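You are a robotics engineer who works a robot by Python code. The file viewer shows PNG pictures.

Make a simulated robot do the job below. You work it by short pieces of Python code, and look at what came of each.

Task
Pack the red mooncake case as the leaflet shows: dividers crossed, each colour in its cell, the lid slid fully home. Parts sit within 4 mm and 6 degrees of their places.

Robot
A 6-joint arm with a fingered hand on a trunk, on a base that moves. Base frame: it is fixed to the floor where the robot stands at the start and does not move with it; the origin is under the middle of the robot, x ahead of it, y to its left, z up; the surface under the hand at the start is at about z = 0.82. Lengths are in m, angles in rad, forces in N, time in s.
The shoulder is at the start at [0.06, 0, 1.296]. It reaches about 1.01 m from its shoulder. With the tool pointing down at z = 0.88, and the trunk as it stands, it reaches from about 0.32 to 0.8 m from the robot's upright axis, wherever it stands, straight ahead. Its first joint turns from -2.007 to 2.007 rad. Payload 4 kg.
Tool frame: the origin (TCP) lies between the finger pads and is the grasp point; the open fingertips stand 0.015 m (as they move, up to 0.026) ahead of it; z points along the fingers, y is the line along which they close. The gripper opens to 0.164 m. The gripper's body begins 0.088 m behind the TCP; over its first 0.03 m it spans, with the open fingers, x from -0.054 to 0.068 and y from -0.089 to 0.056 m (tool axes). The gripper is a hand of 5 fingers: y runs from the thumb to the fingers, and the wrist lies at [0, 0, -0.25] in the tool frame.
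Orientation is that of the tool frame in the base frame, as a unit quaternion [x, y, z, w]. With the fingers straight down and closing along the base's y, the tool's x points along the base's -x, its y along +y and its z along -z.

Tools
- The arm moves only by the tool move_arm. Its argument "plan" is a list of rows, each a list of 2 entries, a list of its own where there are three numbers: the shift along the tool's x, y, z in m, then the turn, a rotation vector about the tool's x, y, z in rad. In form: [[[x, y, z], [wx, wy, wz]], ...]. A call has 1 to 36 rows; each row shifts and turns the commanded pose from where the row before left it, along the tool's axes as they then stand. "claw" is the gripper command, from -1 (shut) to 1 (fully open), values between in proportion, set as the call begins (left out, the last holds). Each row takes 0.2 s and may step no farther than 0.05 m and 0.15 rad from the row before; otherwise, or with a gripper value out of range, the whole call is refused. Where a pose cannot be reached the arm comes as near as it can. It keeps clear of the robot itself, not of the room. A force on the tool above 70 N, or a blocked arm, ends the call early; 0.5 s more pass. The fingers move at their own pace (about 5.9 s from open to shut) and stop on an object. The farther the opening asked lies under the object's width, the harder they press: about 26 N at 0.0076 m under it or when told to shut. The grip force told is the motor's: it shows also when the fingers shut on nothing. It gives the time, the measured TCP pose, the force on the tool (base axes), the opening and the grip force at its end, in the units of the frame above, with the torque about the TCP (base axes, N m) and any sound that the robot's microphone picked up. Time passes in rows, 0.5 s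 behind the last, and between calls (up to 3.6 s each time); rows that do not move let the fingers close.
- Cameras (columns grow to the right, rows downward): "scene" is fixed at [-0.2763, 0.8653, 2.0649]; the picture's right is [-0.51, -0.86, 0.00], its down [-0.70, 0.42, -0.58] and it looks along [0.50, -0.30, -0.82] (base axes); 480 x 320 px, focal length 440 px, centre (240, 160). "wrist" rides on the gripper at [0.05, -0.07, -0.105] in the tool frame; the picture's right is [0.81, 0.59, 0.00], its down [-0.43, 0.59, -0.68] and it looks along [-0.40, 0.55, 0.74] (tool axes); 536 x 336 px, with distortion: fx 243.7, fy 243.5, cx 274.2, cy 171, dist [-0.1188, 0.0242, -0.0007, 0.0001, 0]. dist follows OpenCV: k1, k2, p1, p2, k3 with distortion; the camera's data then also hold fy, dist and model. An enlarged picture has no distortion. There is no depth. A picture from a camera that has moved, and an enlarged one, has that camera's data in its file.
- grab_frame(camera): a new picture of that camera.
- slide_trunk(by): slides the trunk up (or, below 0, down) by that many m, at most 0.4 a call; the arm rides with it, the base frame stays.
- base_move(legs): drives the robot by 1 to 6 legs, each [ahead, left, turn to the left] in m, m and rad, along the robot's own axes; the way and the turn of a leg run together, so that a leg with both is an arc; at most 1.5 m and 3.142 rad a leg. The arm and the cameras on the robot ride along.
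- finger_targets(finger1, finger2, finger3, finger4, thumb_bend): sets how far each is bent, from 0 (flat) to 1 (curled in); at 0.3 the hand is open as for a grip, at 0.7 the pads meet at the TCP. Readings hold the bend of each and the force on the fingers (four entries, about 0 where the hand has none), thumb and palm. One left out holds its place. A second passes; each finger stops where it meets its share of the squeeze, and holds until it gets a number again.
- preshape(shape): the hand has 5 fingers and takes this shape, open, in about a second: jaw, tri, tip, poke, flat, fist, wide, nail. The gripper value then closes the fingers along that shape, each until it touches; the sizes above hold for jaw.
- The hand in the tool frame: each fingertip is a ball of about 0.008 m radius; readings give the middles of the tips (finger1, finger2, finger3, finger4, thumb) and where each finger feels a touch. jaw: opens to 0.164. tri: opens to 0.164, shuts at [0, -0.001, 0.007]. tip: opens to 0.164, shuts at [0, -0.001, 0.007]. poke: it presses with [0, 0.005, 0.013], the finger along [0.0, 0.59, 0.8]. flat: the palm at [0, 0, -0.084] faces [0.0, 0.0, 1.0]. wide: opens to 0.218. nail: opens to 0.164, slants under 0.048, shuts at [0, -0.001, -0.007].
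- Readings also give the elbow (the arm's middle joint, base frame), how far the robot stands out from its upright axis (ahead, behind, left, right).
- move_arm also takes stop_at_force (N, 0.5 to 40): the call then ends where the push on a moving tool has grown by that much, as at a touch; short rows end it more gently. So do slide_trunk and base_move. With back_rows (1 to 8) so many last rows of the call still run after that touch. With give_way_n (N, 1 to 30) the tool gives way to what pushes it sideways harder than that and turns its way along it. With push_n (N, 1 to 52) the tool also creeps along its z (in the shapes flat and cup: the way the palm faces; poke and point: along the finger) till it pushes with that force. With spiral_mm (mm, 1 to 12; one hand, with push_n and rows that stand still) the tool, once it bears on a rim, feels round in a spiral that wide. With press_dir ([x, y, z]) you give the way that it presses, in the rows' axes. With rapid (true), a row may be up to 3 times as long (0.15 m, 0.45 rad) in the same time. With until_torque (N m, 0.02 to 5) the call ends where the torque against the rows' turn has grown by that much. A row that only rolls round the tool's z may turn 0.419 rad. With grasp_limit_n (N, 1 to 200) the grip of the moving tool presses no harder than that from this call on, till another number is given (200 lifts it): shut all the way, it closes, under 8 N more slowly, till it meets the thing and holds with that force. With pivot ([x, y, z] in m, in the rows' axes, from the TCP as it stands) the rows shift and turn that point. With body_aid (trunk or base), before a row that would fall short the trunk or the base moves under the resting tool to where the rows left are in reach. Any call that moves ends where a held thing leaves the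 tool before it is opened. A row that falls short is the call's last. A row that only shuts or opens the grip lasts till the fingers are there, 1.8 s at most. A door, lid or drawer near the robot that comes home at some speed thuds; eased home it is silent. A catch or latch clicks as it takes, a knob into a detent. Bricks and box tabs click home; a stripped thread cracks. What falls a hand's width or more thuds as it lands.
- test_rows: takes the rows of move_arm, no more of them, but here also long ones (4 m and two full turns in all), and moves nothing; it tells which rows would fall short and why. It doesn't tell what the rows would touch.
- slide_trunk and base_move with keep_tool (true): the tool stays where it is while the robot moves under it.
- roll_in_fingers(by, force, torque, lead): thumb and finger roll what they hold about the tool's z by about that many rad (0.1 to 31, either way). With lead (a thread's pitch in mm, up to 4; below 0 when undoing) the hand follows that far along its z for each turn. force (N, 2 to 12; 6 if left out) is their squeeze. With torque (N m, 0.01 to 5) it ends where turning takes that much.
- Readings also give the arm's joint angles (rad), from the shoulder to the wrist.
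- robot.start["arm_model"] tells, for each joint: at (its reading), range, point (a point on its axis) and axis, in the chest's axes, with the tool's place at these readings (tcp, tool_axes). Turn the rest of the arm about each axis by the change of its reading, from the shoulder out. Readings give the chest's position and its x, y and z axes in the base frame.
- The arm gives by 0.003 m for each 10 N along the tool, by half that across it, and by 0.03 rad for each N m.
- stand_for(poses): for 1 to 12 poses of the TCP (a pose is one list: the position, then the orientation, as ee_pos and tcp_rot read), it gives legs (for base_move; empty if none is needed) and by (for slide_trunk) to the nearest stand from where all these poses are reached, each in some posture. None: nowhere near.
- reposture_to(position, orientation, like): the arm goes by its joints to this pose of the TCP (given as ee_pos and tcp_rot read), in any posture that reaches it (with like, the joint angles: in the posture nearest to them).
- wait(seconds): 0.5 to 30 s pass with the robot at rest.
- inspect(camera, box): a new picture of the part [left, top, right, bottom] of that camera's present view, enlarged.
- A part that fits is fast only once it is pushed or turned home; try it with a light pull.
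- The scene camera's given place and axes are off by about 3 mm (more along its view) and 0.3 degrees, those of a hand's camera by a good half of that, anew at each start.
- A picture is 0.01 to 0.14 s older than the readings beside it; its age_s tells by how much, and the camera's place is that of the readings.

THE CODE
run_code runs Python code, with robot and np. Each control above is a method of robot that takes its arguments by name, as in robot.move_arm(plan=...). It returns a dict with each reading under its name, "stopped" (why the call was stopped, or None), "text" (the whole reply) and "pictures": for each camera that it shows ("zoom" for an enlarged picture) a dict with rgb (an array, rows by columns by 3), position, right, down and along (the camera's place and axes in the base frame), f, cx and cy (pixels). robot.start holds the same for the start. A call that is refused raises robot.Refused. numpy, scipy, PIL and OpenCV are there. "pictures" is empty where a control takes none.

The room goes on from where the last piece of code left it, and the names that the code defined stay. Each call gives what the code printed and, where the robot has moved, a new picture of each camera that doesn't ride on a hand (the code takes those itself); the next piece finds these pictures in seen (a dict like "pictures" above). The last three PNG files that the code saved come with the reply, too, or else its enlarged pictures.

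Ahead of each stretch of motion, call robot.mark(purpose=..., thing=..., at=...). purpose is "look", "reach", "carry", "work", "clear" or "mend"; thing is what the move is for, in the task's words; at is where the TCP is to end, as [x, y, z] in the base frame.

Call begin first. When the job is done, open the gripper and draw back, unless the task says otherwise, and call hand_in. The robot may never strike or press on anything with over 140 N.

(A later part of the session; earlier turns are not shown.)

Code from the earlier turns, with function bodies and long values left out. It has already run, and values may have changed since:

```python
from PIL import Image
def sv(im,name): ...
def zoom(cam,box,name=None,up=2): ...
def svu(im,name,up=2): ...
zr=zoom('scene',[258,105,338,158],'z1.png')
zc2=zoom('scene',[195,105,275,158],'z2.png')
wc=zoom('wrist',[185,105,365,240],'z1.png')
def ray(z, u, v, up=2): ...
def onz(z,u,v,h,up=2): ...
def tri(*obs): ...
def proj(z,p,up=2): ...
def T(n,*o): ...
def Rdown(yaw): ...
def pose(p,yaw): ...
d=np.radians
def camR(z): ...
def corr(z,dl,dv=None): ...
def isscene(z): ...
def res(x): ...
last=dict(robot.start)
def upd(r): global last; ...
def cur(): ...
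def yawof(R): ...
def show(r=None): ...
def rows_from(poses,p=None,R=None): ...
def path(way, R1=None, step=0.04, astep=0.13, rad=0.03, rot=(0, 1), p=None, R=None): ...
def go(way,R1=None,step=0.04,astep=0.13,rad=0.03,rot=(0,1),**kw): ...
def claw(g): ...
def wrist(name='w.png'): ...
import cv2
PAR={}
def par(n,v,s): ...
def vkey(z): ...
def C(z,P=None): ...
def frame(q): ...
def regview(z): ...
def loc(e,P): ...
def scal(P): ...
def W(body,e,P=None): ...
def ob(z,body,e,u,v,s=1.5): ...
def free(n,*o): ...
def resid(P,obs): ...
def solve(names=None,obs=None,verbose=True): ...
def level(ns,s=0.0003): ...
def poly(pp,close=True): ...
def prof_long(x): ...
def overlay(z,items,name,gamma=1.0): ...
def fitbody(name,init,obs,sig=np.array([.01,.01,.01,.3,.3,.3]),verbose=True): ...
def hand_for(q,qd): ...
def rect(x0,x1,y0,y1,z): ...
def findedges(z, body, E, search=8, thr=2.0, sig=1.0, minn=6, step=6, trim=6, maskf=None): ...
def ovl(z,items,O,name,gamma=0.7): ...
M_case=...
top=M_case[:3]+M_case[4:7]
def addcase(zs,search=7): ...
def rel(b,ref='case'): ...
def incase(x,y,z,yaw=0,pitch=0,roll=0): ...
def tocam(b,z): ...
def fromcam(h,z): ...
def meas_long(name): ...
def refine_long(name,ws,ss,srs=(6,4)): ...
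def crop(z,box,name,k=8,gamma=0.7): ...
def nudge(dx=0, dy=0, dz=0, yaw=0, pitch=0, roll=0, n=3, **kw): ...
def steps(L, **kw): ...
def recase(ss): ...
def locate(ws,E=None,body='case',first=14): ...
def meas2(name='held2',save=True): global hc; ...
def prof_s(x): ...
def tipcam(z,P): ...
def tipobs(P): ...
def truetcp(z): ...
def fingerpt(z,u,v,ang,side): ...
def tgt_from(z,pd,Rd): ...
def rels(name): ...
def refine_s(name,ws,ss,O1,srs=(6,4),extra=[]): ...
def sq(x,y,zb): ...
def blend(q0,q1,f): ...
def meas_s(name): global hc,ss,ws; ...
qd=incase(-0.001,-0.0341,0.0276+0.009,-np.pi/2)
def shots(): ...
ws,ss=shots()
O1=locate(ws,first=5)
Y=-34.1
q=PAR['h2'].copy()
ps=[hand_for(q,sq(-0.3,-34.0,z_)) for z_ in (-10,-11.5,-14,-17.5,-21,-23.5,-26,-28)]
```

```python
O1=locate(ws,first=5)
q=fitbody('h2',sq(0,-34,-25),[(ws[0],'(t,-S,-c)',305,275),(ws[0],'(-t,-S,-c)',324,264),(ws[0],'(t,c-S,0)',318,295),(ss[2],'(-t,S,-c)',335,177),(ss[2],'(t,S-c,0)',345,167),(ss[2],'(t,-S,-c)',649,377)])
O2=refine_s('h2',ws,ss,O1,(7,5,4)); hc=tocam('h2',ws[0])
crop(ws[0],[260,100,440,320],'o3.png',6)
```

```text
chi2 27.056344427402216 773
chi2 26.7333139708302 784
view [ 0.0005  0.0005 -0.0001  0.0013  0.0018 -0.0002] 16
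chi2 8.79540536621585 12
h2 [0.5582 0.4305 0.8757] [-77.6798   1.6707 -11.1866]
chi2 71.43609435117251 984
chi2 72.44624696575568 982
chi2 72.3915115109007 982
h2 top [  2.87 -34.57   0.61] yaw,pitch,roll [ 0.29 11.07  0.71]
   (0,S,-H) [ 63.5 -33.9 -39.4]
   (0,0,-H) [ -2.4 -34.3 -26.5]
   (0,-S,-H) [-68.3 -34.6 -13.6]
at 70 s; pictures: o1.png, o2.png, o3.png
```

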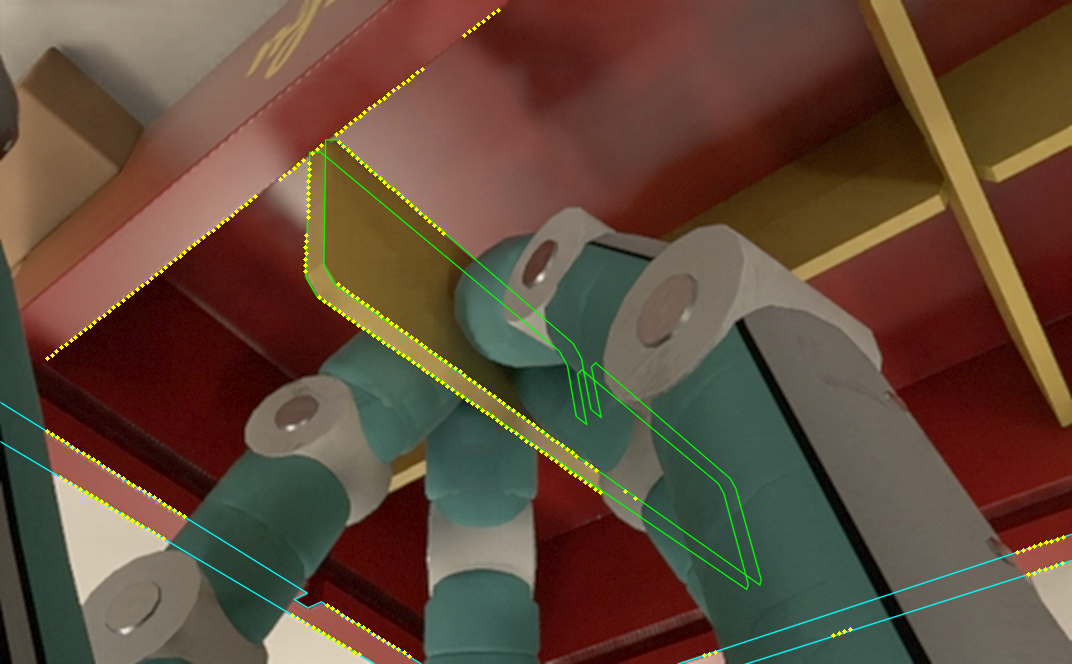

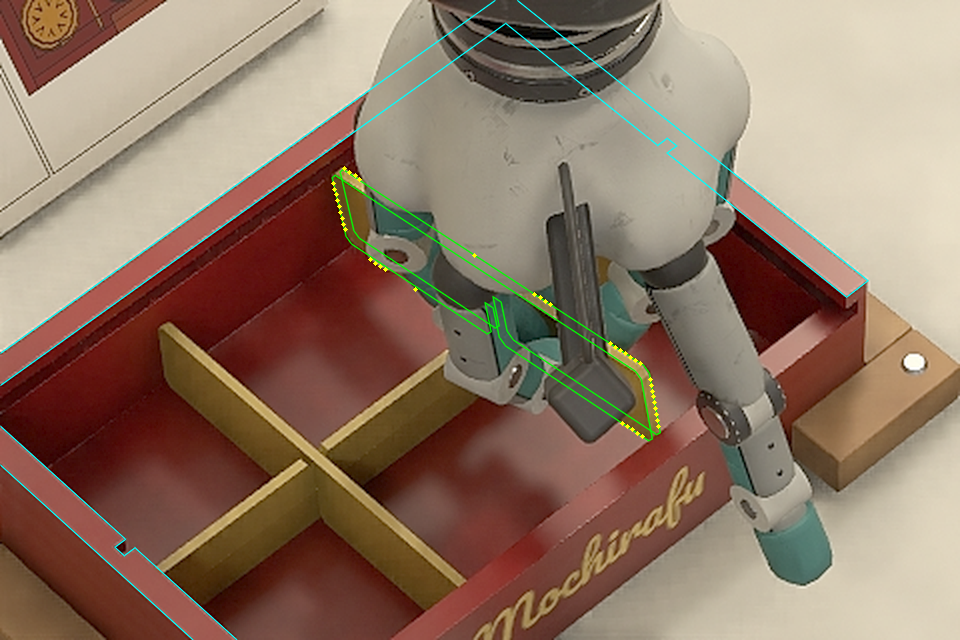

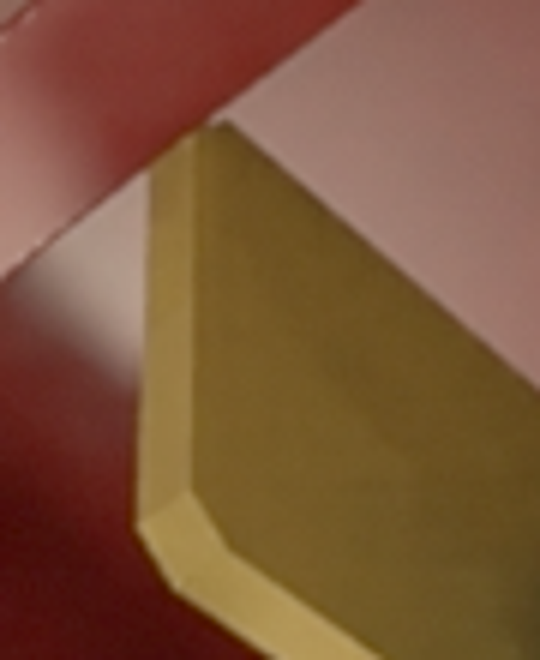

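```python
q=PAR['h2'].copy()
def sqp(xn,y,zn,pitch):
    # near bottom corner at xn,zn ; pitch>0: far end down
    qq=incase(0,0,0,-np.pi/2,0,-d(pitch)); o,Rc=frame(PAR['case'])
    qq[:3]=o+Rc@np.array([xn,y,zn])/1000-frame(qq)[1]@[0,-PAR['S'][0],-PAR['H'][0]]; return qq
PAR['tmp']=sqp(-68.3,-34.6,-13.6,11.07); rels('tmp'); del PAR['tmp']
ps=[hand_for(q,sqp(x,-34.4,z_,pt)) for x,z_,pt in ((-68.8,-12.3,11),(-69.5,-11,10.3),(-69.5,-10.5,8.8),(-69.5,-10.3,6.8),(-69.4,-10,4.8),(-69,-10,2.8),(-68.3,-10,1),(-67.6,-10,-0.3))]
robot.mark(purpose='mend',thing='second short divider',at=list(map(float,ps[-1][0])))
r=upd(robot.move_arm(plan=rows_from(ps),stop_at_force=5)); show()
meas_s('h2')
```

```text
tmp top [  2.92 -34.6    0.64] yaw,pitch,roll [ 0.   11.07  0.  ]
   (0,S,-H) [ 63.5 -34.6 -39.4]
   (0,0,-H) [ -2.4 -34.6 -26.5]
   (0,-S,-H) [-68.3 -34.6 -13.6]
t 72.0 stop None p [0.5199 0.4242 0.891 ] yaw -79.10 z [ 0.2546 -0.0105 -0.967 ] F [0.0, 0.5, -0.7] T [-0.02, -0.03, -0.02] gap 0.0788 ff 4.5 [0.0, 3.8, 3.1, 2.2, 0.0, 0.0]
    touch: [-, [0.0028, 0.0085, 0.0072], [-0.0039, 0.008, 0.0069], [-0.0049, -0.0002, 0.0072], -]
chi2 10.974731895233798 548
chi2 11.228280703408702 556
case in case0 mm [-0.89 -0.42  0.  ] deg [-0.04  0.   -0.  ]
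chi2 35.284761699784326 827
chi2 36.252834202687424 913
view [ 0.0011 -0.0002 -0.0001 -0.0008  0.002  -0.001 ] 17
chi2 186.16268046333758 1062
chi2 213.57967689564094 1100
chi2 203.87661289721413 1100
h2 top [ -5.15 -28.53  25.06] yaw,pitch,roll [ 0.4  -4.02 -2.67]
   (0,S,-H) [ 63.8 -29.3   2.2]
   (0,0,-H) [ -3.2 -29.8  -2.5]
   (0,-S,-H) [-70.2 -30.3  -7.2]
at 72 s; pictures: scene, o1.png, o2.png
```

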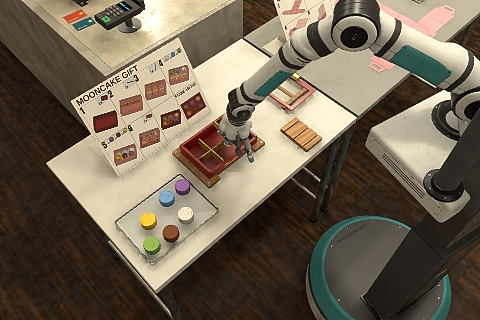

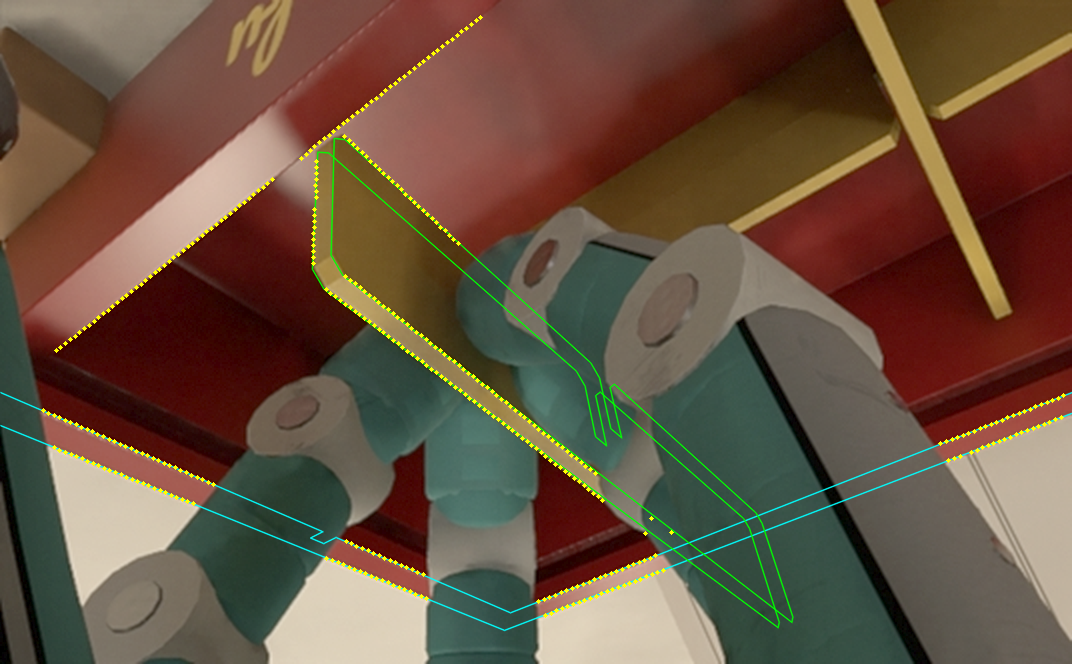

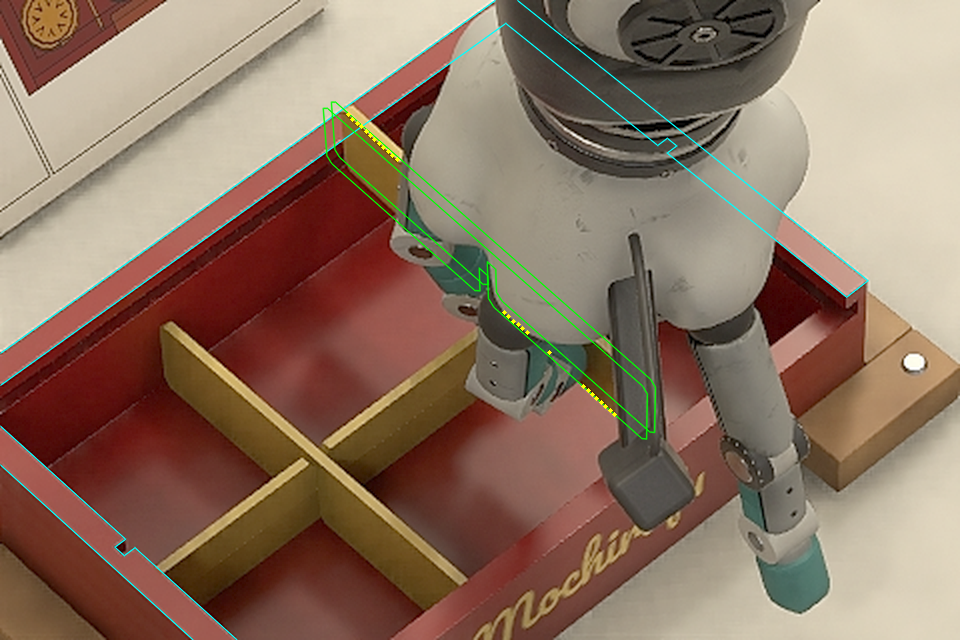

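```python
O1=locate(ws,first=5)
crop(ss[2],[300,80,420,200],'o3.png',10)
q=fitbody('h2',sq(0,-34,-10),[(ws[0],'(t,-S,-c)',313,269),(ws[0],'(-t,-S,-c)',332,256),(ws[0],'(t,c-S,0)',325,289),(ws[0],'(-t,-S,c-H)',334,137),(ss[2],'(-t,S,-c)',340,111),(ss[2],'(t,S-c,0)',349,103)])
O2=refine_s('h2',ws,ss,O1,(7,5,4)); hc=tocam('h2',ws[0])
```

```text
chi2 36.18202758543251 904
chi2 35.502074996292535 910
view [ 0.0011 -0.0003 -0.0001 -0.0008  0.002  -0.0009] 17
chi2 4.509928485584041 12
h2 [0.5544 0.4297 0.8918] [-78.8923  -0.3205   1.2327]
chi2 58.63934265348928 1111
chi2 46.01326545327803 1115
chi2 46.44342326869134 1117
h2 top [ -3.2  -33.18  19.32] yaw,pitch,roll [-2.21 -1.17 -1.07]
   (0,S,-H) [ 64.4 -36.3  -6.9]
   (0,0,-H) [ -2.7 -33.7  -8.3]
   (0,-S,-H) [-69.7 -31.1  -9.7]
at 72 s; pictures: o3.png, o1.png, o2.png
```

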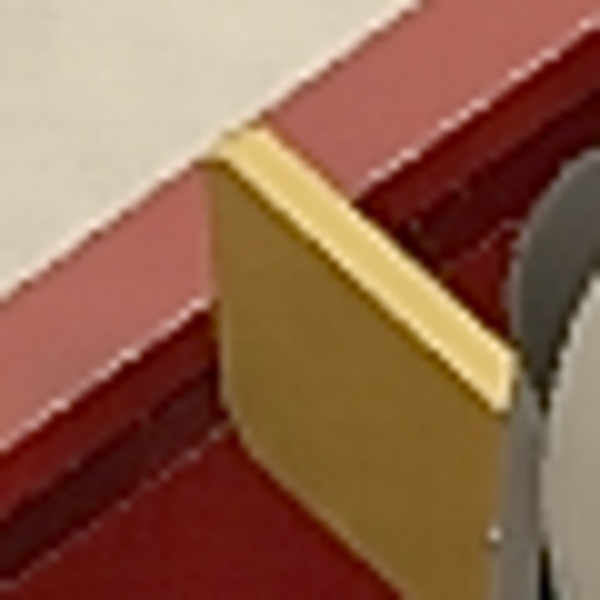

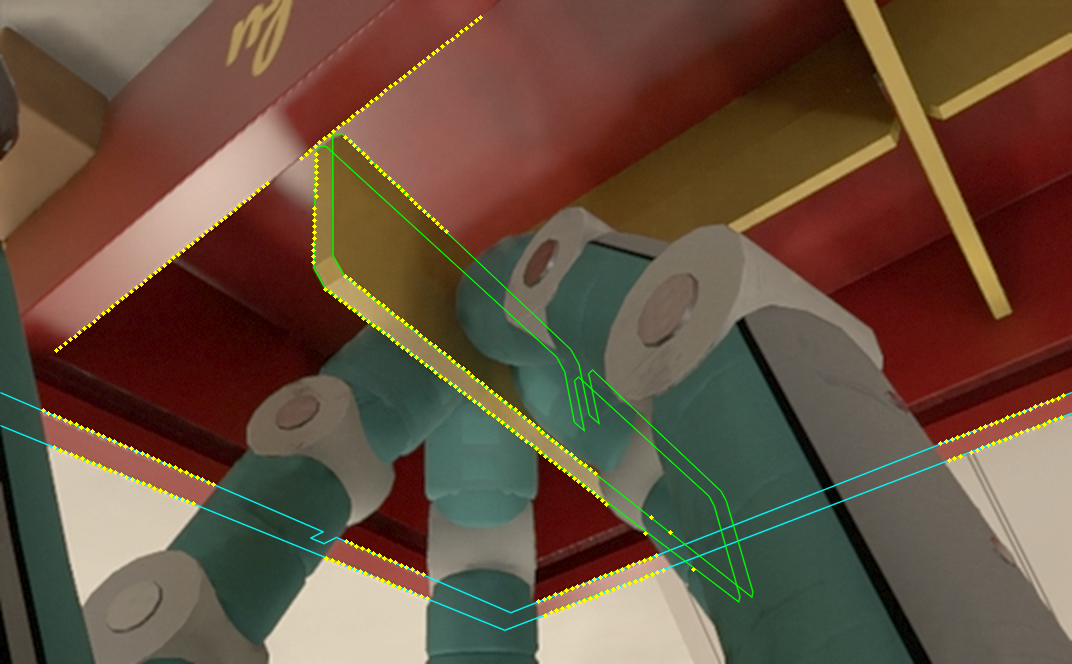

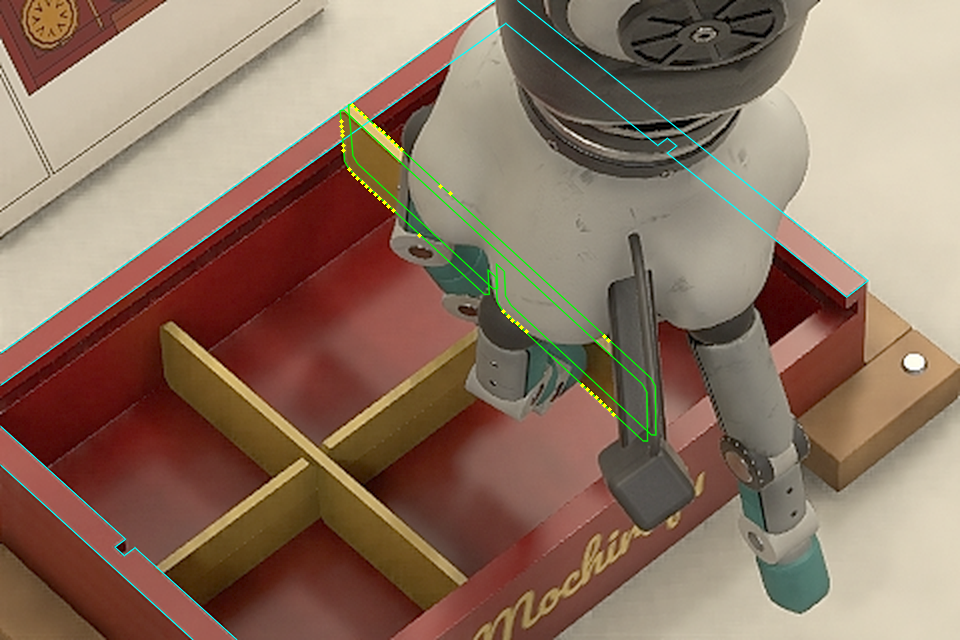

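```python
q=PAR['h2'].copy(); qd=sqp(-66.9,-34.1,-10.3,-0.6)
ps=[hand_for(q,blend(q,qd,f)) for f in (0.4,0.8,1)]
robot.mark(purpose='carry',thing='second short divider',at=list(map(float,ps[-1][0]-[0,0,0.039])))
r=upd(robot.move_arm(plan=rows_from(ps),stop_at_force=3)); show()
meas_s('h2')
```

```text
t 73.1 stop None p [0.5231 0.4214 0.8912] yaw -76.99 z [ 0.2421  0.0071 -0.9702] F [-0.1, -0.4, -0.2] T [0.03, 0.01, 0.01] gap 0.0788 ff 4.8 [0.0, 3.7, 3.2, 2.2, 0.1, 0.0]
    touch: [-, [0.0027, 0.0077, 0.007], [-0.0044, 0.0083, 0.0074], [-0.0046, -0.0002, 0.0072], -]
chi2 11.68433027951659 535
chi2 9.564240200364521 541
case in case0 mm [-0.91 -0.46  0.  ] deg [-0.05  0.   -0.  ]
  big False case ('(a,b,0)', '(a,-b,0)') [654.8537 552.7047] [14.6 14.8 14.5 14.7 14.5 14.2 14.2 14.2 14.1 13.9 14.1 13.8 13.8 13.8
 14.  13.7 13.7 13.7 13.7 13.9 13.4 13.6]
chi2 1261.5216115976023 786
chi2 45.68078415733283 907
view [ 0.001  -0.0009 -0.0007 -0.001   0.002  -0.0006] 17
chi2 56.19870750675689 1108
chi2 55.14134334056265 1107
chi2 55.55218196005729 1108
h2 top [  0.23 -34.94  18.62] yaw,pitch,roll [ 0.04 -0.63 -0.23]
   (0,S,-H) [ 67.7 -35.   -8.3]
   (0,0,-H) [  0.5 -35.   -9. ]
   (0,-S,-H) [-66.6 -35.1  -9.8]
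at 73 s; pictures: scene, o1.png, o2.png
```

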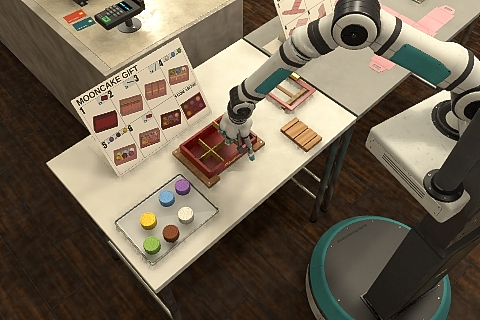

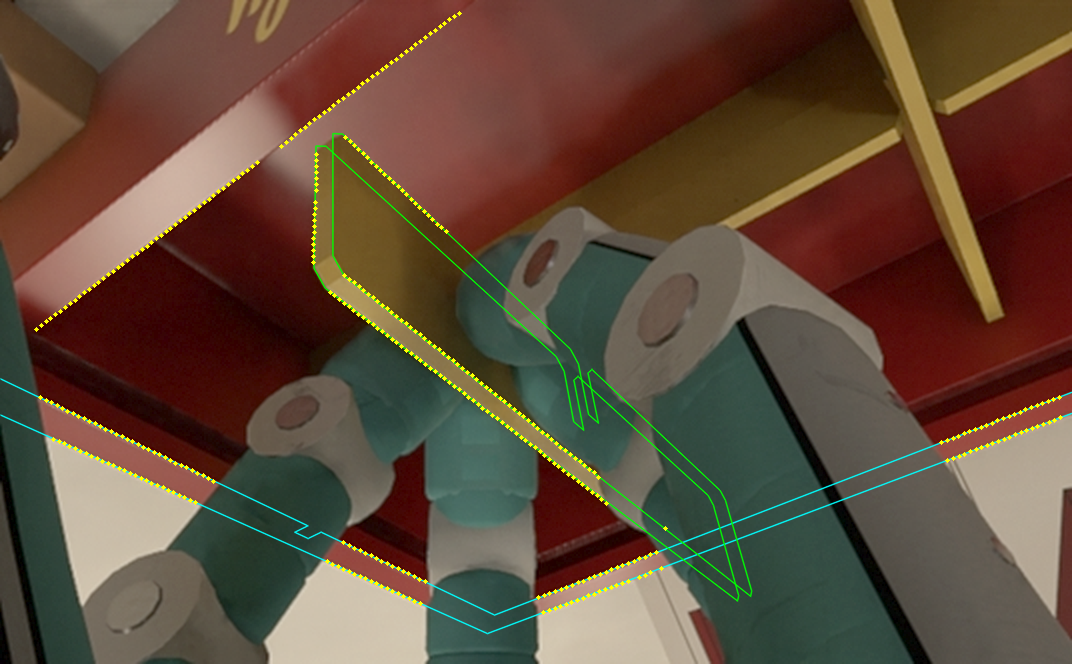

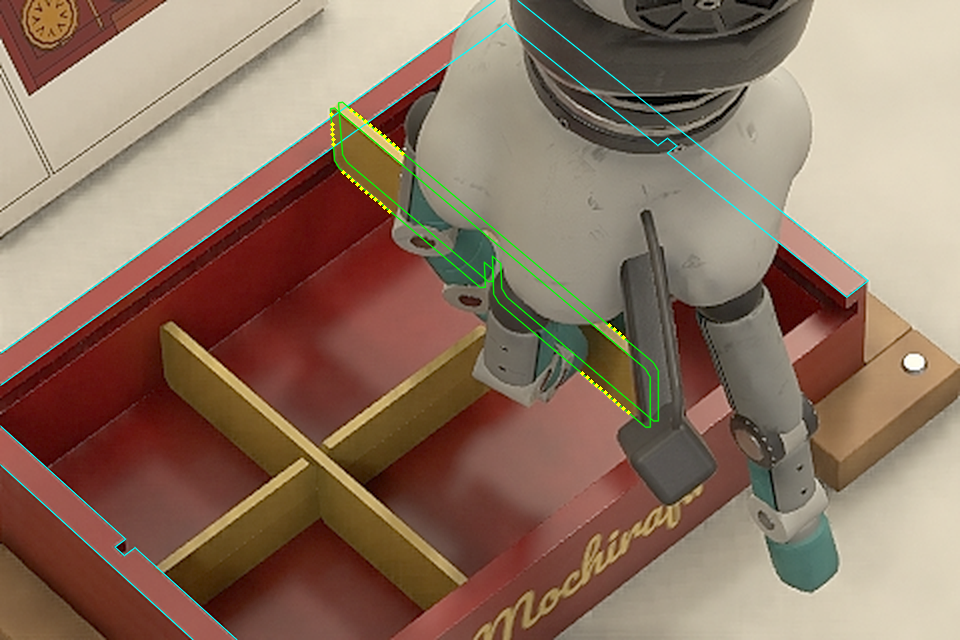

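```python
r=steps([(-0.1,0.5,-z_) for z_ in (1,3,5,7.5,10)],stop_at_force=2.5)
meas_s('h2')
```

```text
t 74.4 stop None p [0.5233 0.423  0.8817] yaw -76.99 z [ 0.2421  0.0071 -0.9702] F [-1.0, 0.3, 0.5] T [0.04, 0.03, 0.0] gap 0.0787 ff 4.5 [0.0, 3.8, 3.2, 2.2, 0.1, 0.0]
    touch: [-, [0.0026, 0.0079, 0.0066], [-0.0043, 0.0077, 0.0072], [-0.0048, 0.0001, 0.007], -]
chi2 7.484211219078513 553
chi2 10.02175036296007 567
case in case0 mm [-0.28 -0.43  0.  ] deg [ 0.11  0.   -0.  ]
  big False case ('(a-wa,wb-b,0)', '(a-wa,b-wb,0)') [518.1471 609.8843] [11.5 11.7 11.7 11.6 11.6 11.6 11.6 11.5 11.7 11.7 11.7 11.6 11.6 11.6
 11.6 11.5 11.7 11.5 11.7 11.7 11.6 11.3 11.6 11.8 11.5 11.5 11.7 11.7
 11.6 11.6 11.6 11.8 11.5 11.5 11.7 11.7 11.6 11.6 11.8 11.5 11.5 11.7
 11.7 11.7 11.6 11.8 11.8 11.5 11.8 11.7 11.7 11.7 11.6 11.9 11.8 11.8
 11.8 11.7 11.7 11.9 11.9 11.6 11.8 11.8 11.8 11.7 11.7 11.9 11.6 11.9
 11.8 11.8]
chi2 1106.1395745265427 820
chi2 25.92195114576717 797
view [ 0.0005  0.0006  0.0006  0.0009 -0.      0.001 ] 17
chi2 36.23929579158671 1006
chi2 37.48449124721485 1015
chi2 37.741392876822665 1015
h2 top [  0.23 -34.67   9.47] yaw,pitch,roll [-0.26 -1.83 -0.04]
   (0,S,-H) [ 68.2 -35.  -16. ]
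   (0,0,-H) [  1.1 -34.7 -18.2]
   (0,-S,-H) [-66.  -34.4 -20.3]
at 74 s; pictures: scene, o1.png, o2.png
```

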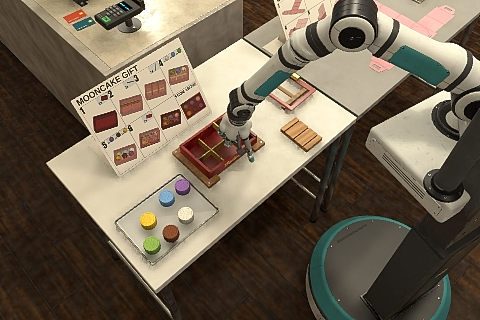

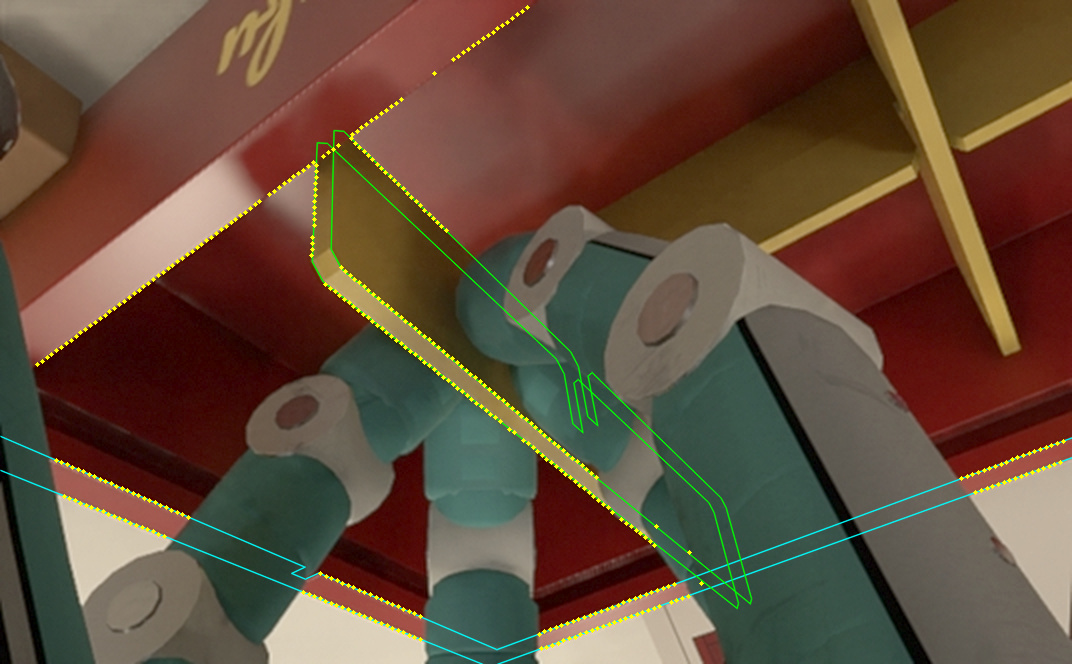

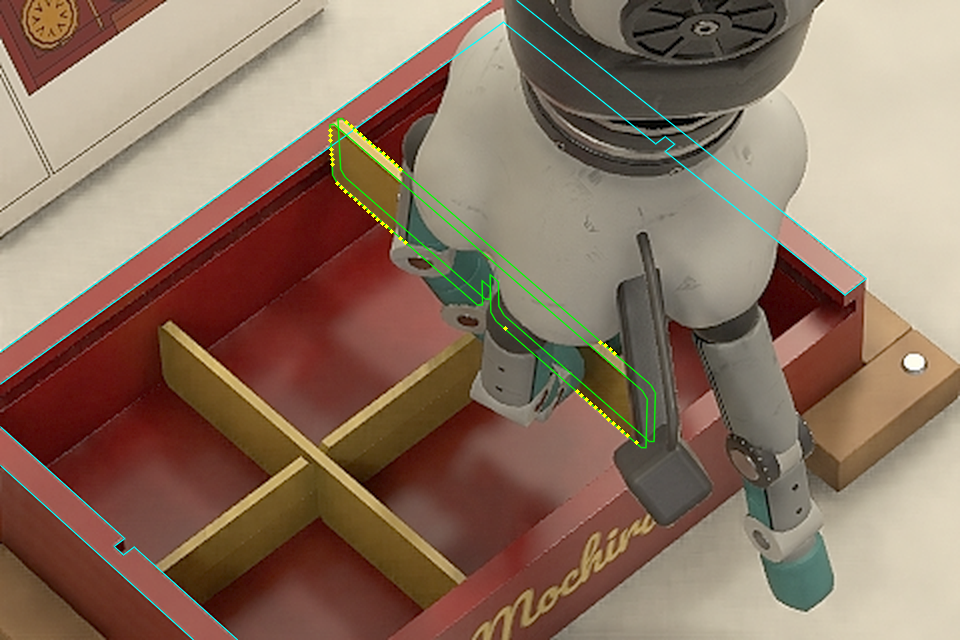

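```python
q=PAR['h2'].copy()
ps=[hand_for(q,blend(q,sq(0.1,-34.4,-19.5),0.6))]+[hand_for(q,sq(0.1,-34.4,z_)) for z_ in (-20.5,-23,-25.5,-28,-31)]
r=upd(robot.move_arm(plan=rows_from(ps),stop_at_force=2.5)); show()
def solve_q(*a,**k):
    import io,contextlib
    with contextlib.redirect_stdout(io.StringIO()): solve(*a,**k)
def locate(ws,E=None,body='case',first=14):
    E=E or top+M_case[9:]
    for sr in (first,6,4):
        O=[]
        for z in ws: O+=findedges(z,body,E,search=sr,minn=10)
        (solve if sr==4 else solve_q)([vkey(ws[0])],O,False)
    print('view',PAR[vkey(ws[0])],len(O)); return O
meas_s('h2'); p,R=cur(); print('thumb',p+R@np.array(last['fingertips'][4]))
```

```text
t 76.0 stop None p [0.525  0.4226 0.8691] yaw -76.42 z [ 0.2117  0.0049 -0.9773] F [0.0, -0.5, 0.3] T [0.01, 0.0, 0.0] gap 0.0787 ff 5.3 [0.0, 3.9, 3.1, 2.2, 0.0, 0.0]
    touch: [-, [0.0032, 0.0076, 0.0077], [-0.0036, 0.0085, 0.0067], [-0.0051, -0.0001, 0.0075], -]
chi2 25.784116876476556 573
chi2 19.42264220262777 586
case in case0 mm [-0.27 -0.54  0.  ] deg [ 0.07  0.   -0.  ]
chi2 42.23547634829129 735
view [ 0.0016  0.0004 -0.     -0.0003  0.0008 -0.0001] 16
chi2 59.330193615042404 916
chi2 61.242510432874504 920
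chi2 61.01844761970289 922
h2 top [  0.68 -35.18  -4.35] yaw,pitch,roll [0.1  0.95 0.17]
   (0,S,-H) [ 67.4 -35.  -33.1]
   (0,0,-H) [  0.2 -35.1 -32. ]
   (0,-S,-H) [-66.9 -35.2 -30.9]
thumb [0.4339 0.3999 0.8449]
at 76 s; pictures: scene, o1.png, o2.png
```

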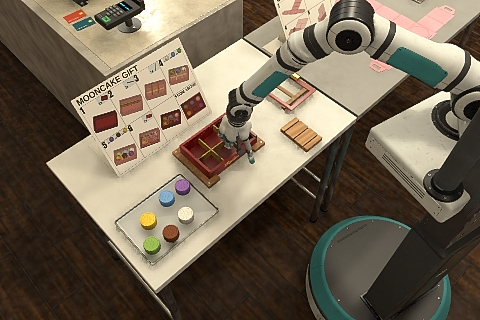

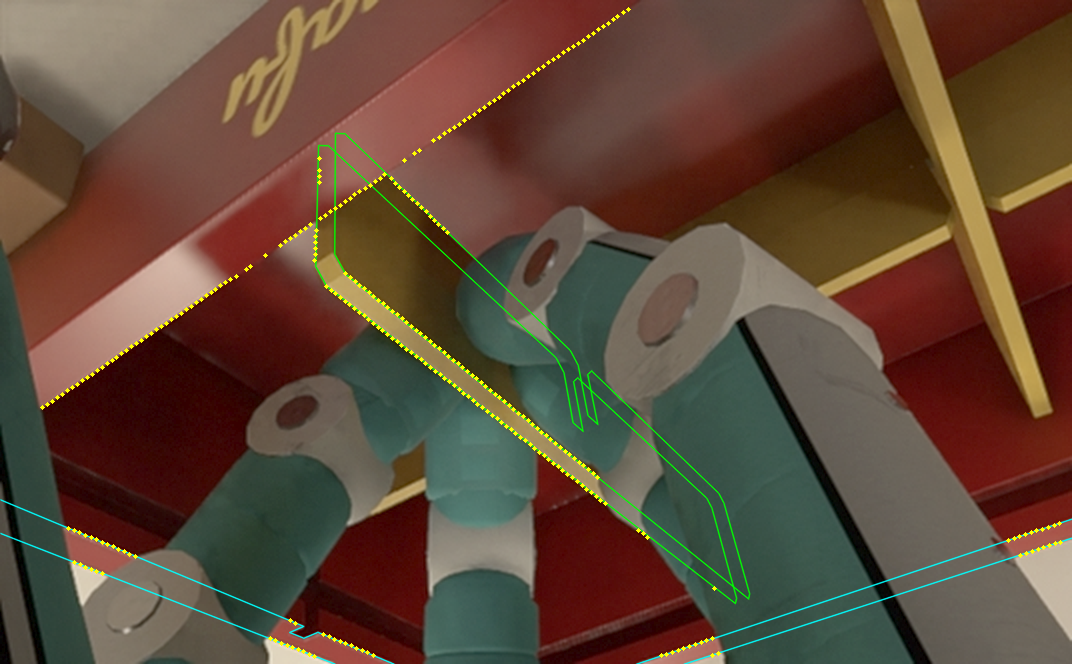

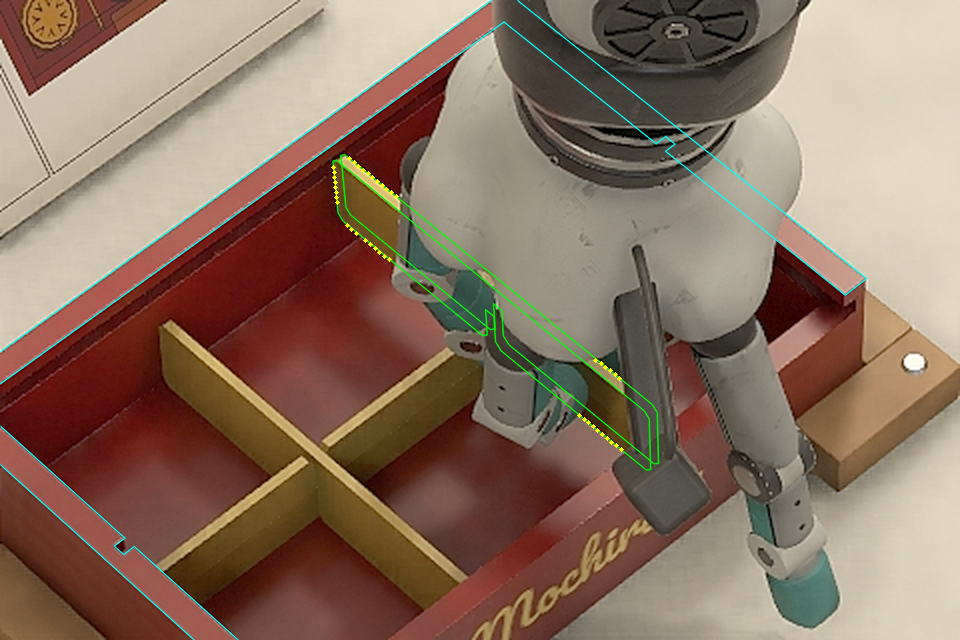

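```python
r=steps([(-0.1,0.3,-z_,0,-0.3,0) for z_ in (1.5,4,7,10,13,15,16.3)],stop_at_force=2.5)
meas_s('h2'); p,R=cur(); print('thumb',p+R@np.array(last['fingertips'][4]))
```

```text
t 77.7 stop None p [0.5239 0.4219 0.8527] yaw -76.42 z [ 0.2117  0.0049 -0.9773] F [0.2, 0.1, -0.8] T [0.01, -0.01, -0.01] gap 0.0788 ff 4.5 [0.1, 3.9, 3.2, 2.2, 0.1, 0.0]
    touch: [-, [0.0034, 0.0077, 0.0065], [-0.0042, 0.0076, 0.0071], [-0.0045, -0.0003, 0.0071], -]
  big True case ('(-a,wb-b,0)', '(a-wa,wb-b,0)') [719.9744 375.0422] [ 0.2  0.3  0.3  0.3  0.3  0.3  0.3  0.3  0.3  0.3  0.3 -4.6 -4.9 -3.9
 -5.1]
chi2 44.12690152256587 588
chi2 8.699764628773227 594
case in case0 mm [-0.53 -0.44  0.  ] deg [ 0.05  0.   -0.  ]
chi2 24.92243065342918 616
view [ 0.      0.0007  0.0001  0.0022 -0.0011  0.0008] 10
chi2 37.93410692413037 767
chi2 38.27753388300593 767
chi2 37.13243589783244 765
h2 top [ -0.33 -34.41 -19.6 ] yaw,pitch,roll [-0.05  0.84  0.29]
   (0,S,-H) [ 66.4 -34.3 -48.2]
   (0,0,-H) [ -0.7 -34.3 -47.2]
   (0,-S,-H) [-67.9 -34.2 -46.3]
thumb [0.4328 0.3992 0.8285]
at 78 s; pictures: scene, o1.png, o2.png
```

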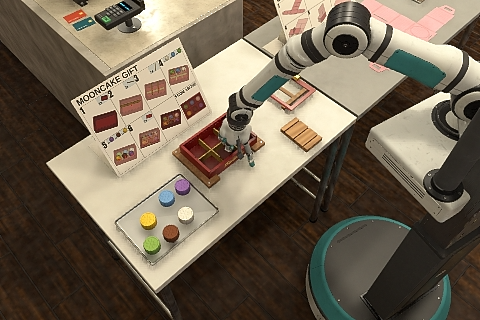

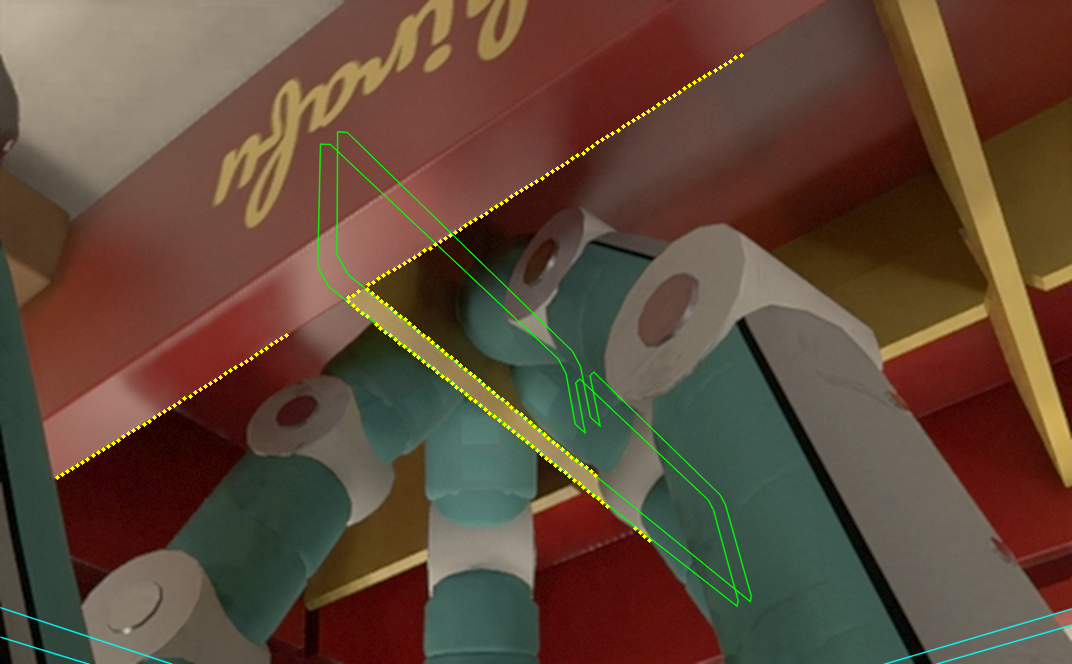

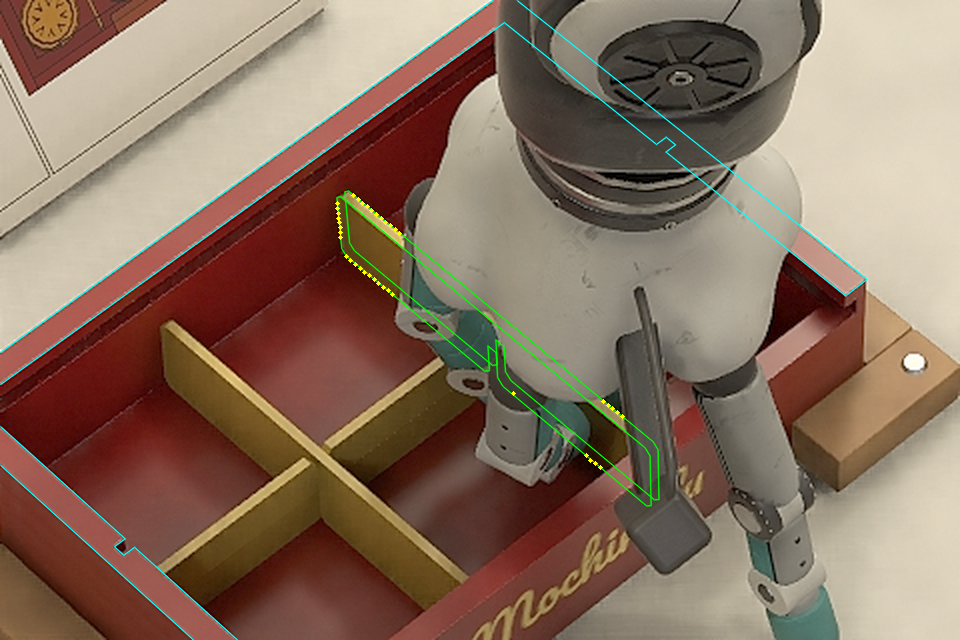

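```python
p,R=cur()
robot.mark(purpose='clear',thing='second short divider',at=[float(p[0]),float(p[1]),0.93])
r=upd(robot.finger_targets(finger1=0.655,finger2=0.652,finger3=0.652,finger4=0.655)); show(); print(r['bend'],r['fingertips'])
meas_s('h2')
k1=zoom('scene',[135,175,215,228],'o2.png'); k2=zoom('scene',[120,207,200,260],'o3.png')
```

```text
t 78.8 stop None p [0.5238 0.4218 0.8527] yaw -76.42 z [ 0.2117  0.0049 -0.9773] F [0.0, 0.6, 1.2] T [-0.01, 0.0, -0.02] gap 0.0779 ff 0.0 [0.1, 0.0, 0.1, 0.1, 0.0, 0.0]
[0.66, 0.65, 0.65, 0.65, 0.3] [[0.0157, -0.0051, 0.0059], [0.0109, 0.0135, 0.0064], [-0.0107, 0.0153, 0.0067], [-0.016, -0.0051, 0.0072], [-0.0005, -0.0969, 0.0042]]
  big True case ('(-a,wb-b,0)', '(a-wa,wb-b,0)') [720.5567 375.6595] [ 0.1  0.1  0.1  0.2  0.2  0.2  0.4  0.2  0.2  0.2  0.2 -3.9 -5.1 -4.6
 -3.9]
chi2 40.105808911642285 583
chi2 16.205450097382148 591
case in case0 mm [-0.51 -0.38  0.  ] deg [ 0.08  0.   -0.  ]
chi2 27.41773458174795 664
view [ 0.0001  0.0008  0.0001  0.0021 -0.001   0.001 ] 10
chi2 32.86744707764067 847
chi2 32.57712271868812 849
chi2 32.655235531760276 849
h2 top [ -1.12 -34.36 -19.75] yaw,pitch,roll [0.1  0.34 0.42]
   (0,S,-H) [ 65.9 -34.  -47.8]
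   (0,0,-H) [ -1.3 -34.2 -47.4]
   (0,-S,-H) [-68.4 -34.3 -47. ]
at 79 s; pictures: scene, o1.png, o2.png, o3.png
```

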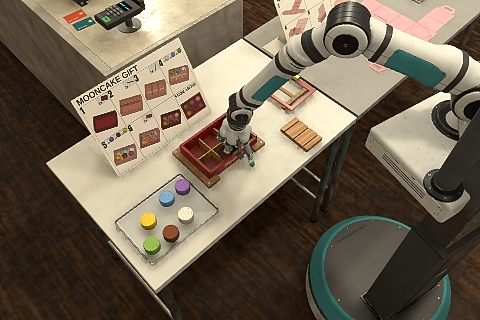

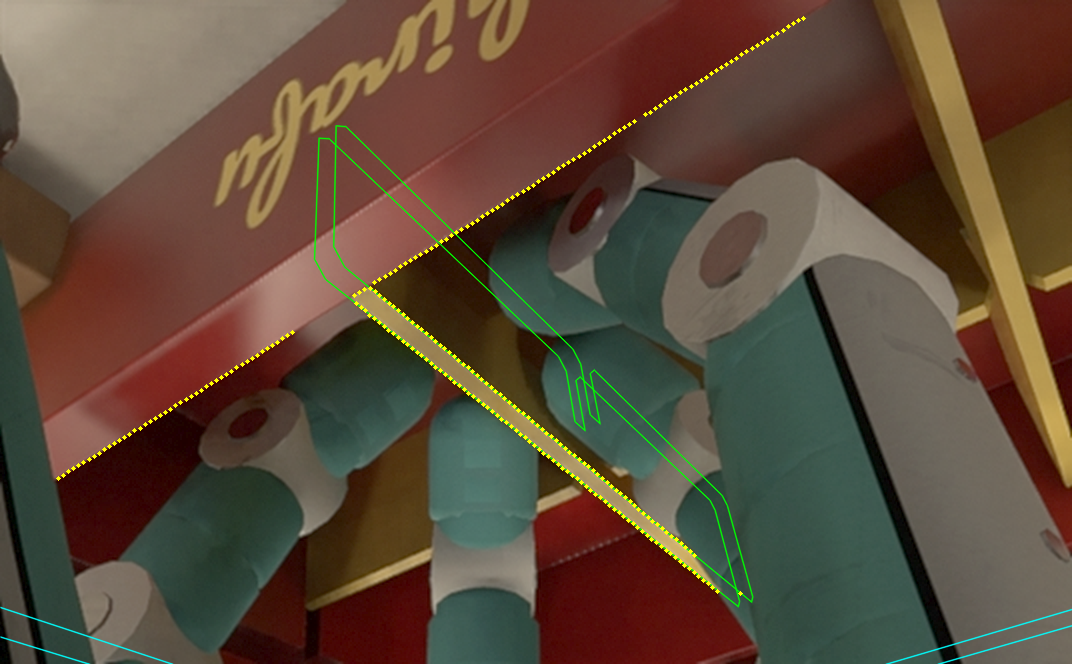

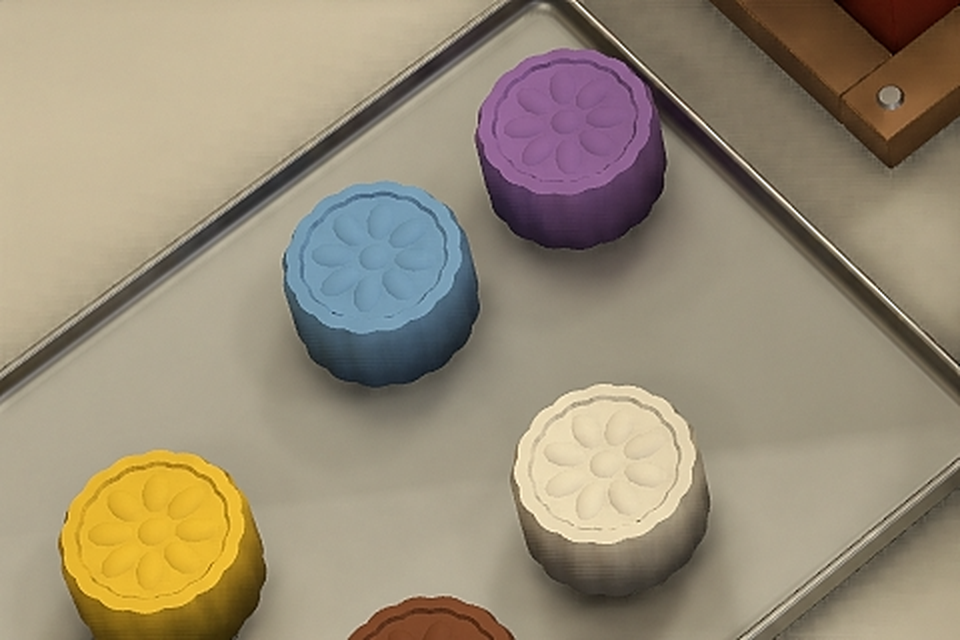

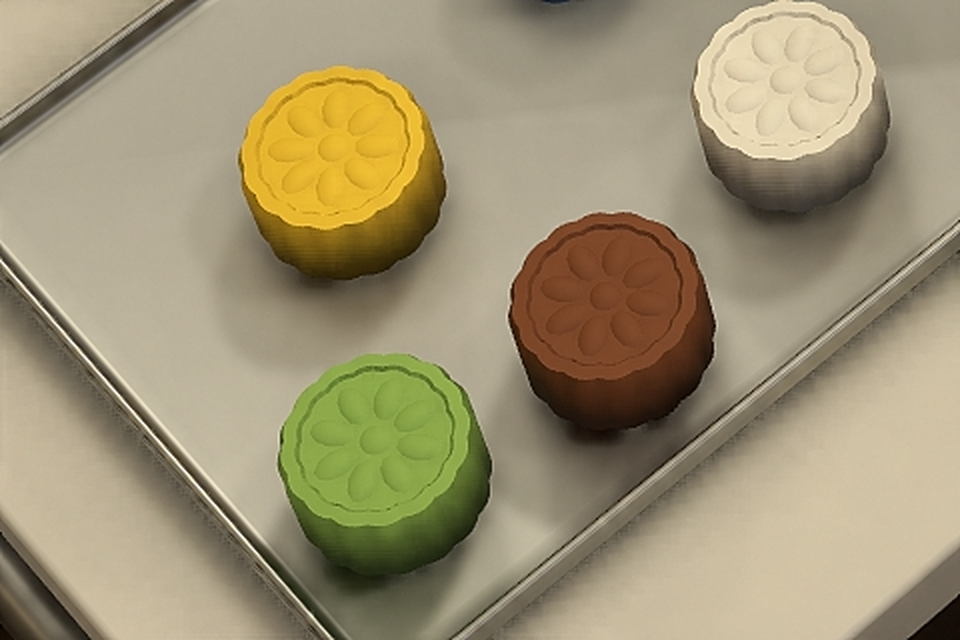

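```python
kc=dict(purple=(k1,565,121),blue=(k1,374,256),white=(k1,606,464),yellow=(k2,333,147),brown=(k2,605,296),green=(k2,375,439))
print(tri((C(k1),565,121),(C(wc),888,546)),tri((C(k1),374,256),(C(wc),958,597)))
print('table',PAR['p_sFR'],PAR['p_r1'])
# table height from jig corner verticals
for z,(u0,v0),(u1,v1) in ((zc2,(719,543),(719,575)),(zr,(578,531),(572,567))):
    A=onz(C(z),u0,v0,PAR['p_r1'][2] if z is zr else PAR['p_sFR'][2]-0.0015)
    hs=np.linspace(0.81,0.83,201); e=[np.linalg.norm(proj(C(z),np.r_[A[:2],h])-[u1,v1]) for h in hs]; print(hs[np.argmin(e)],min(e))
ZT=0.852
CK={n:onz(C(z),u,v,ZT) for n,(z,u,v) in kc.items()}; print(CK)
def circles(z,L,name,gamma=0.8):
    im=np.array(Image.fromarray(z['rgb']).resize((z['rgb'].shape[1]*2,z['rgb'].shape[0]*2),Image.LANCZOS)); c=C(z); im=(255*(im/255.)**gamma).astype(np.uint8)
    for k,(ctr,r_) in enumerate(L):
        pp=np.array([proj(c,ctr+r_*np.array([np.cos(a),np.sin(a),0])) for a in np.linspace(0,2*np.pi,60)])
        cv2.polylines(im,[np.round(pp*16).astype(np.int32)],True,[(255,0,0),(0,255,255),(255,255,255)][k%3],1,cv2.LINE_AA,4)
    Image.fromarray(im).save(name)
circles(k2,[x for n in CK for x in ((CK[n],0.0235),(CK[n]-[0,0,0.015],0.025),(CK[n]-[0,0,0.030],0.0235))],'o1.png')
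circles(wc,[x for n in ('purple','blue') for x in ((CK[n],0.0235),(CK[n]-[0,0,0.015],0.025),(CK[n]-[0,0,0.030],0.0235))],'o2.png')
```

```text
(array([0.4654, 0.6471, 0.8516]), [0.0, 0.0]) (array([0.4546, 0.7095, 0.8504]), [0.0002, 0.0002])
table [0.4908 0.3257 0.8355] [0.3834 0.2091 0.837 ]
0.8183 1.2358044927910454
0.8194 1.1292193030839237
{'purple': array([0.4651, 0.6472, 0.852 ]), 'blue': array([0.4534, 0.7097, 0.852 ]), 'white': array([0.3658, 0.6848, 0.852 ]), 'yellow': array([0.4085, 0.7935, 0.852 ]), 'brown': array([0.3344, 0.7518, 0.852 ]), 'green': array([0.3285, 0.8177, 0.852 ])}
at 79 s; pictures: o1.png, o2.png
```

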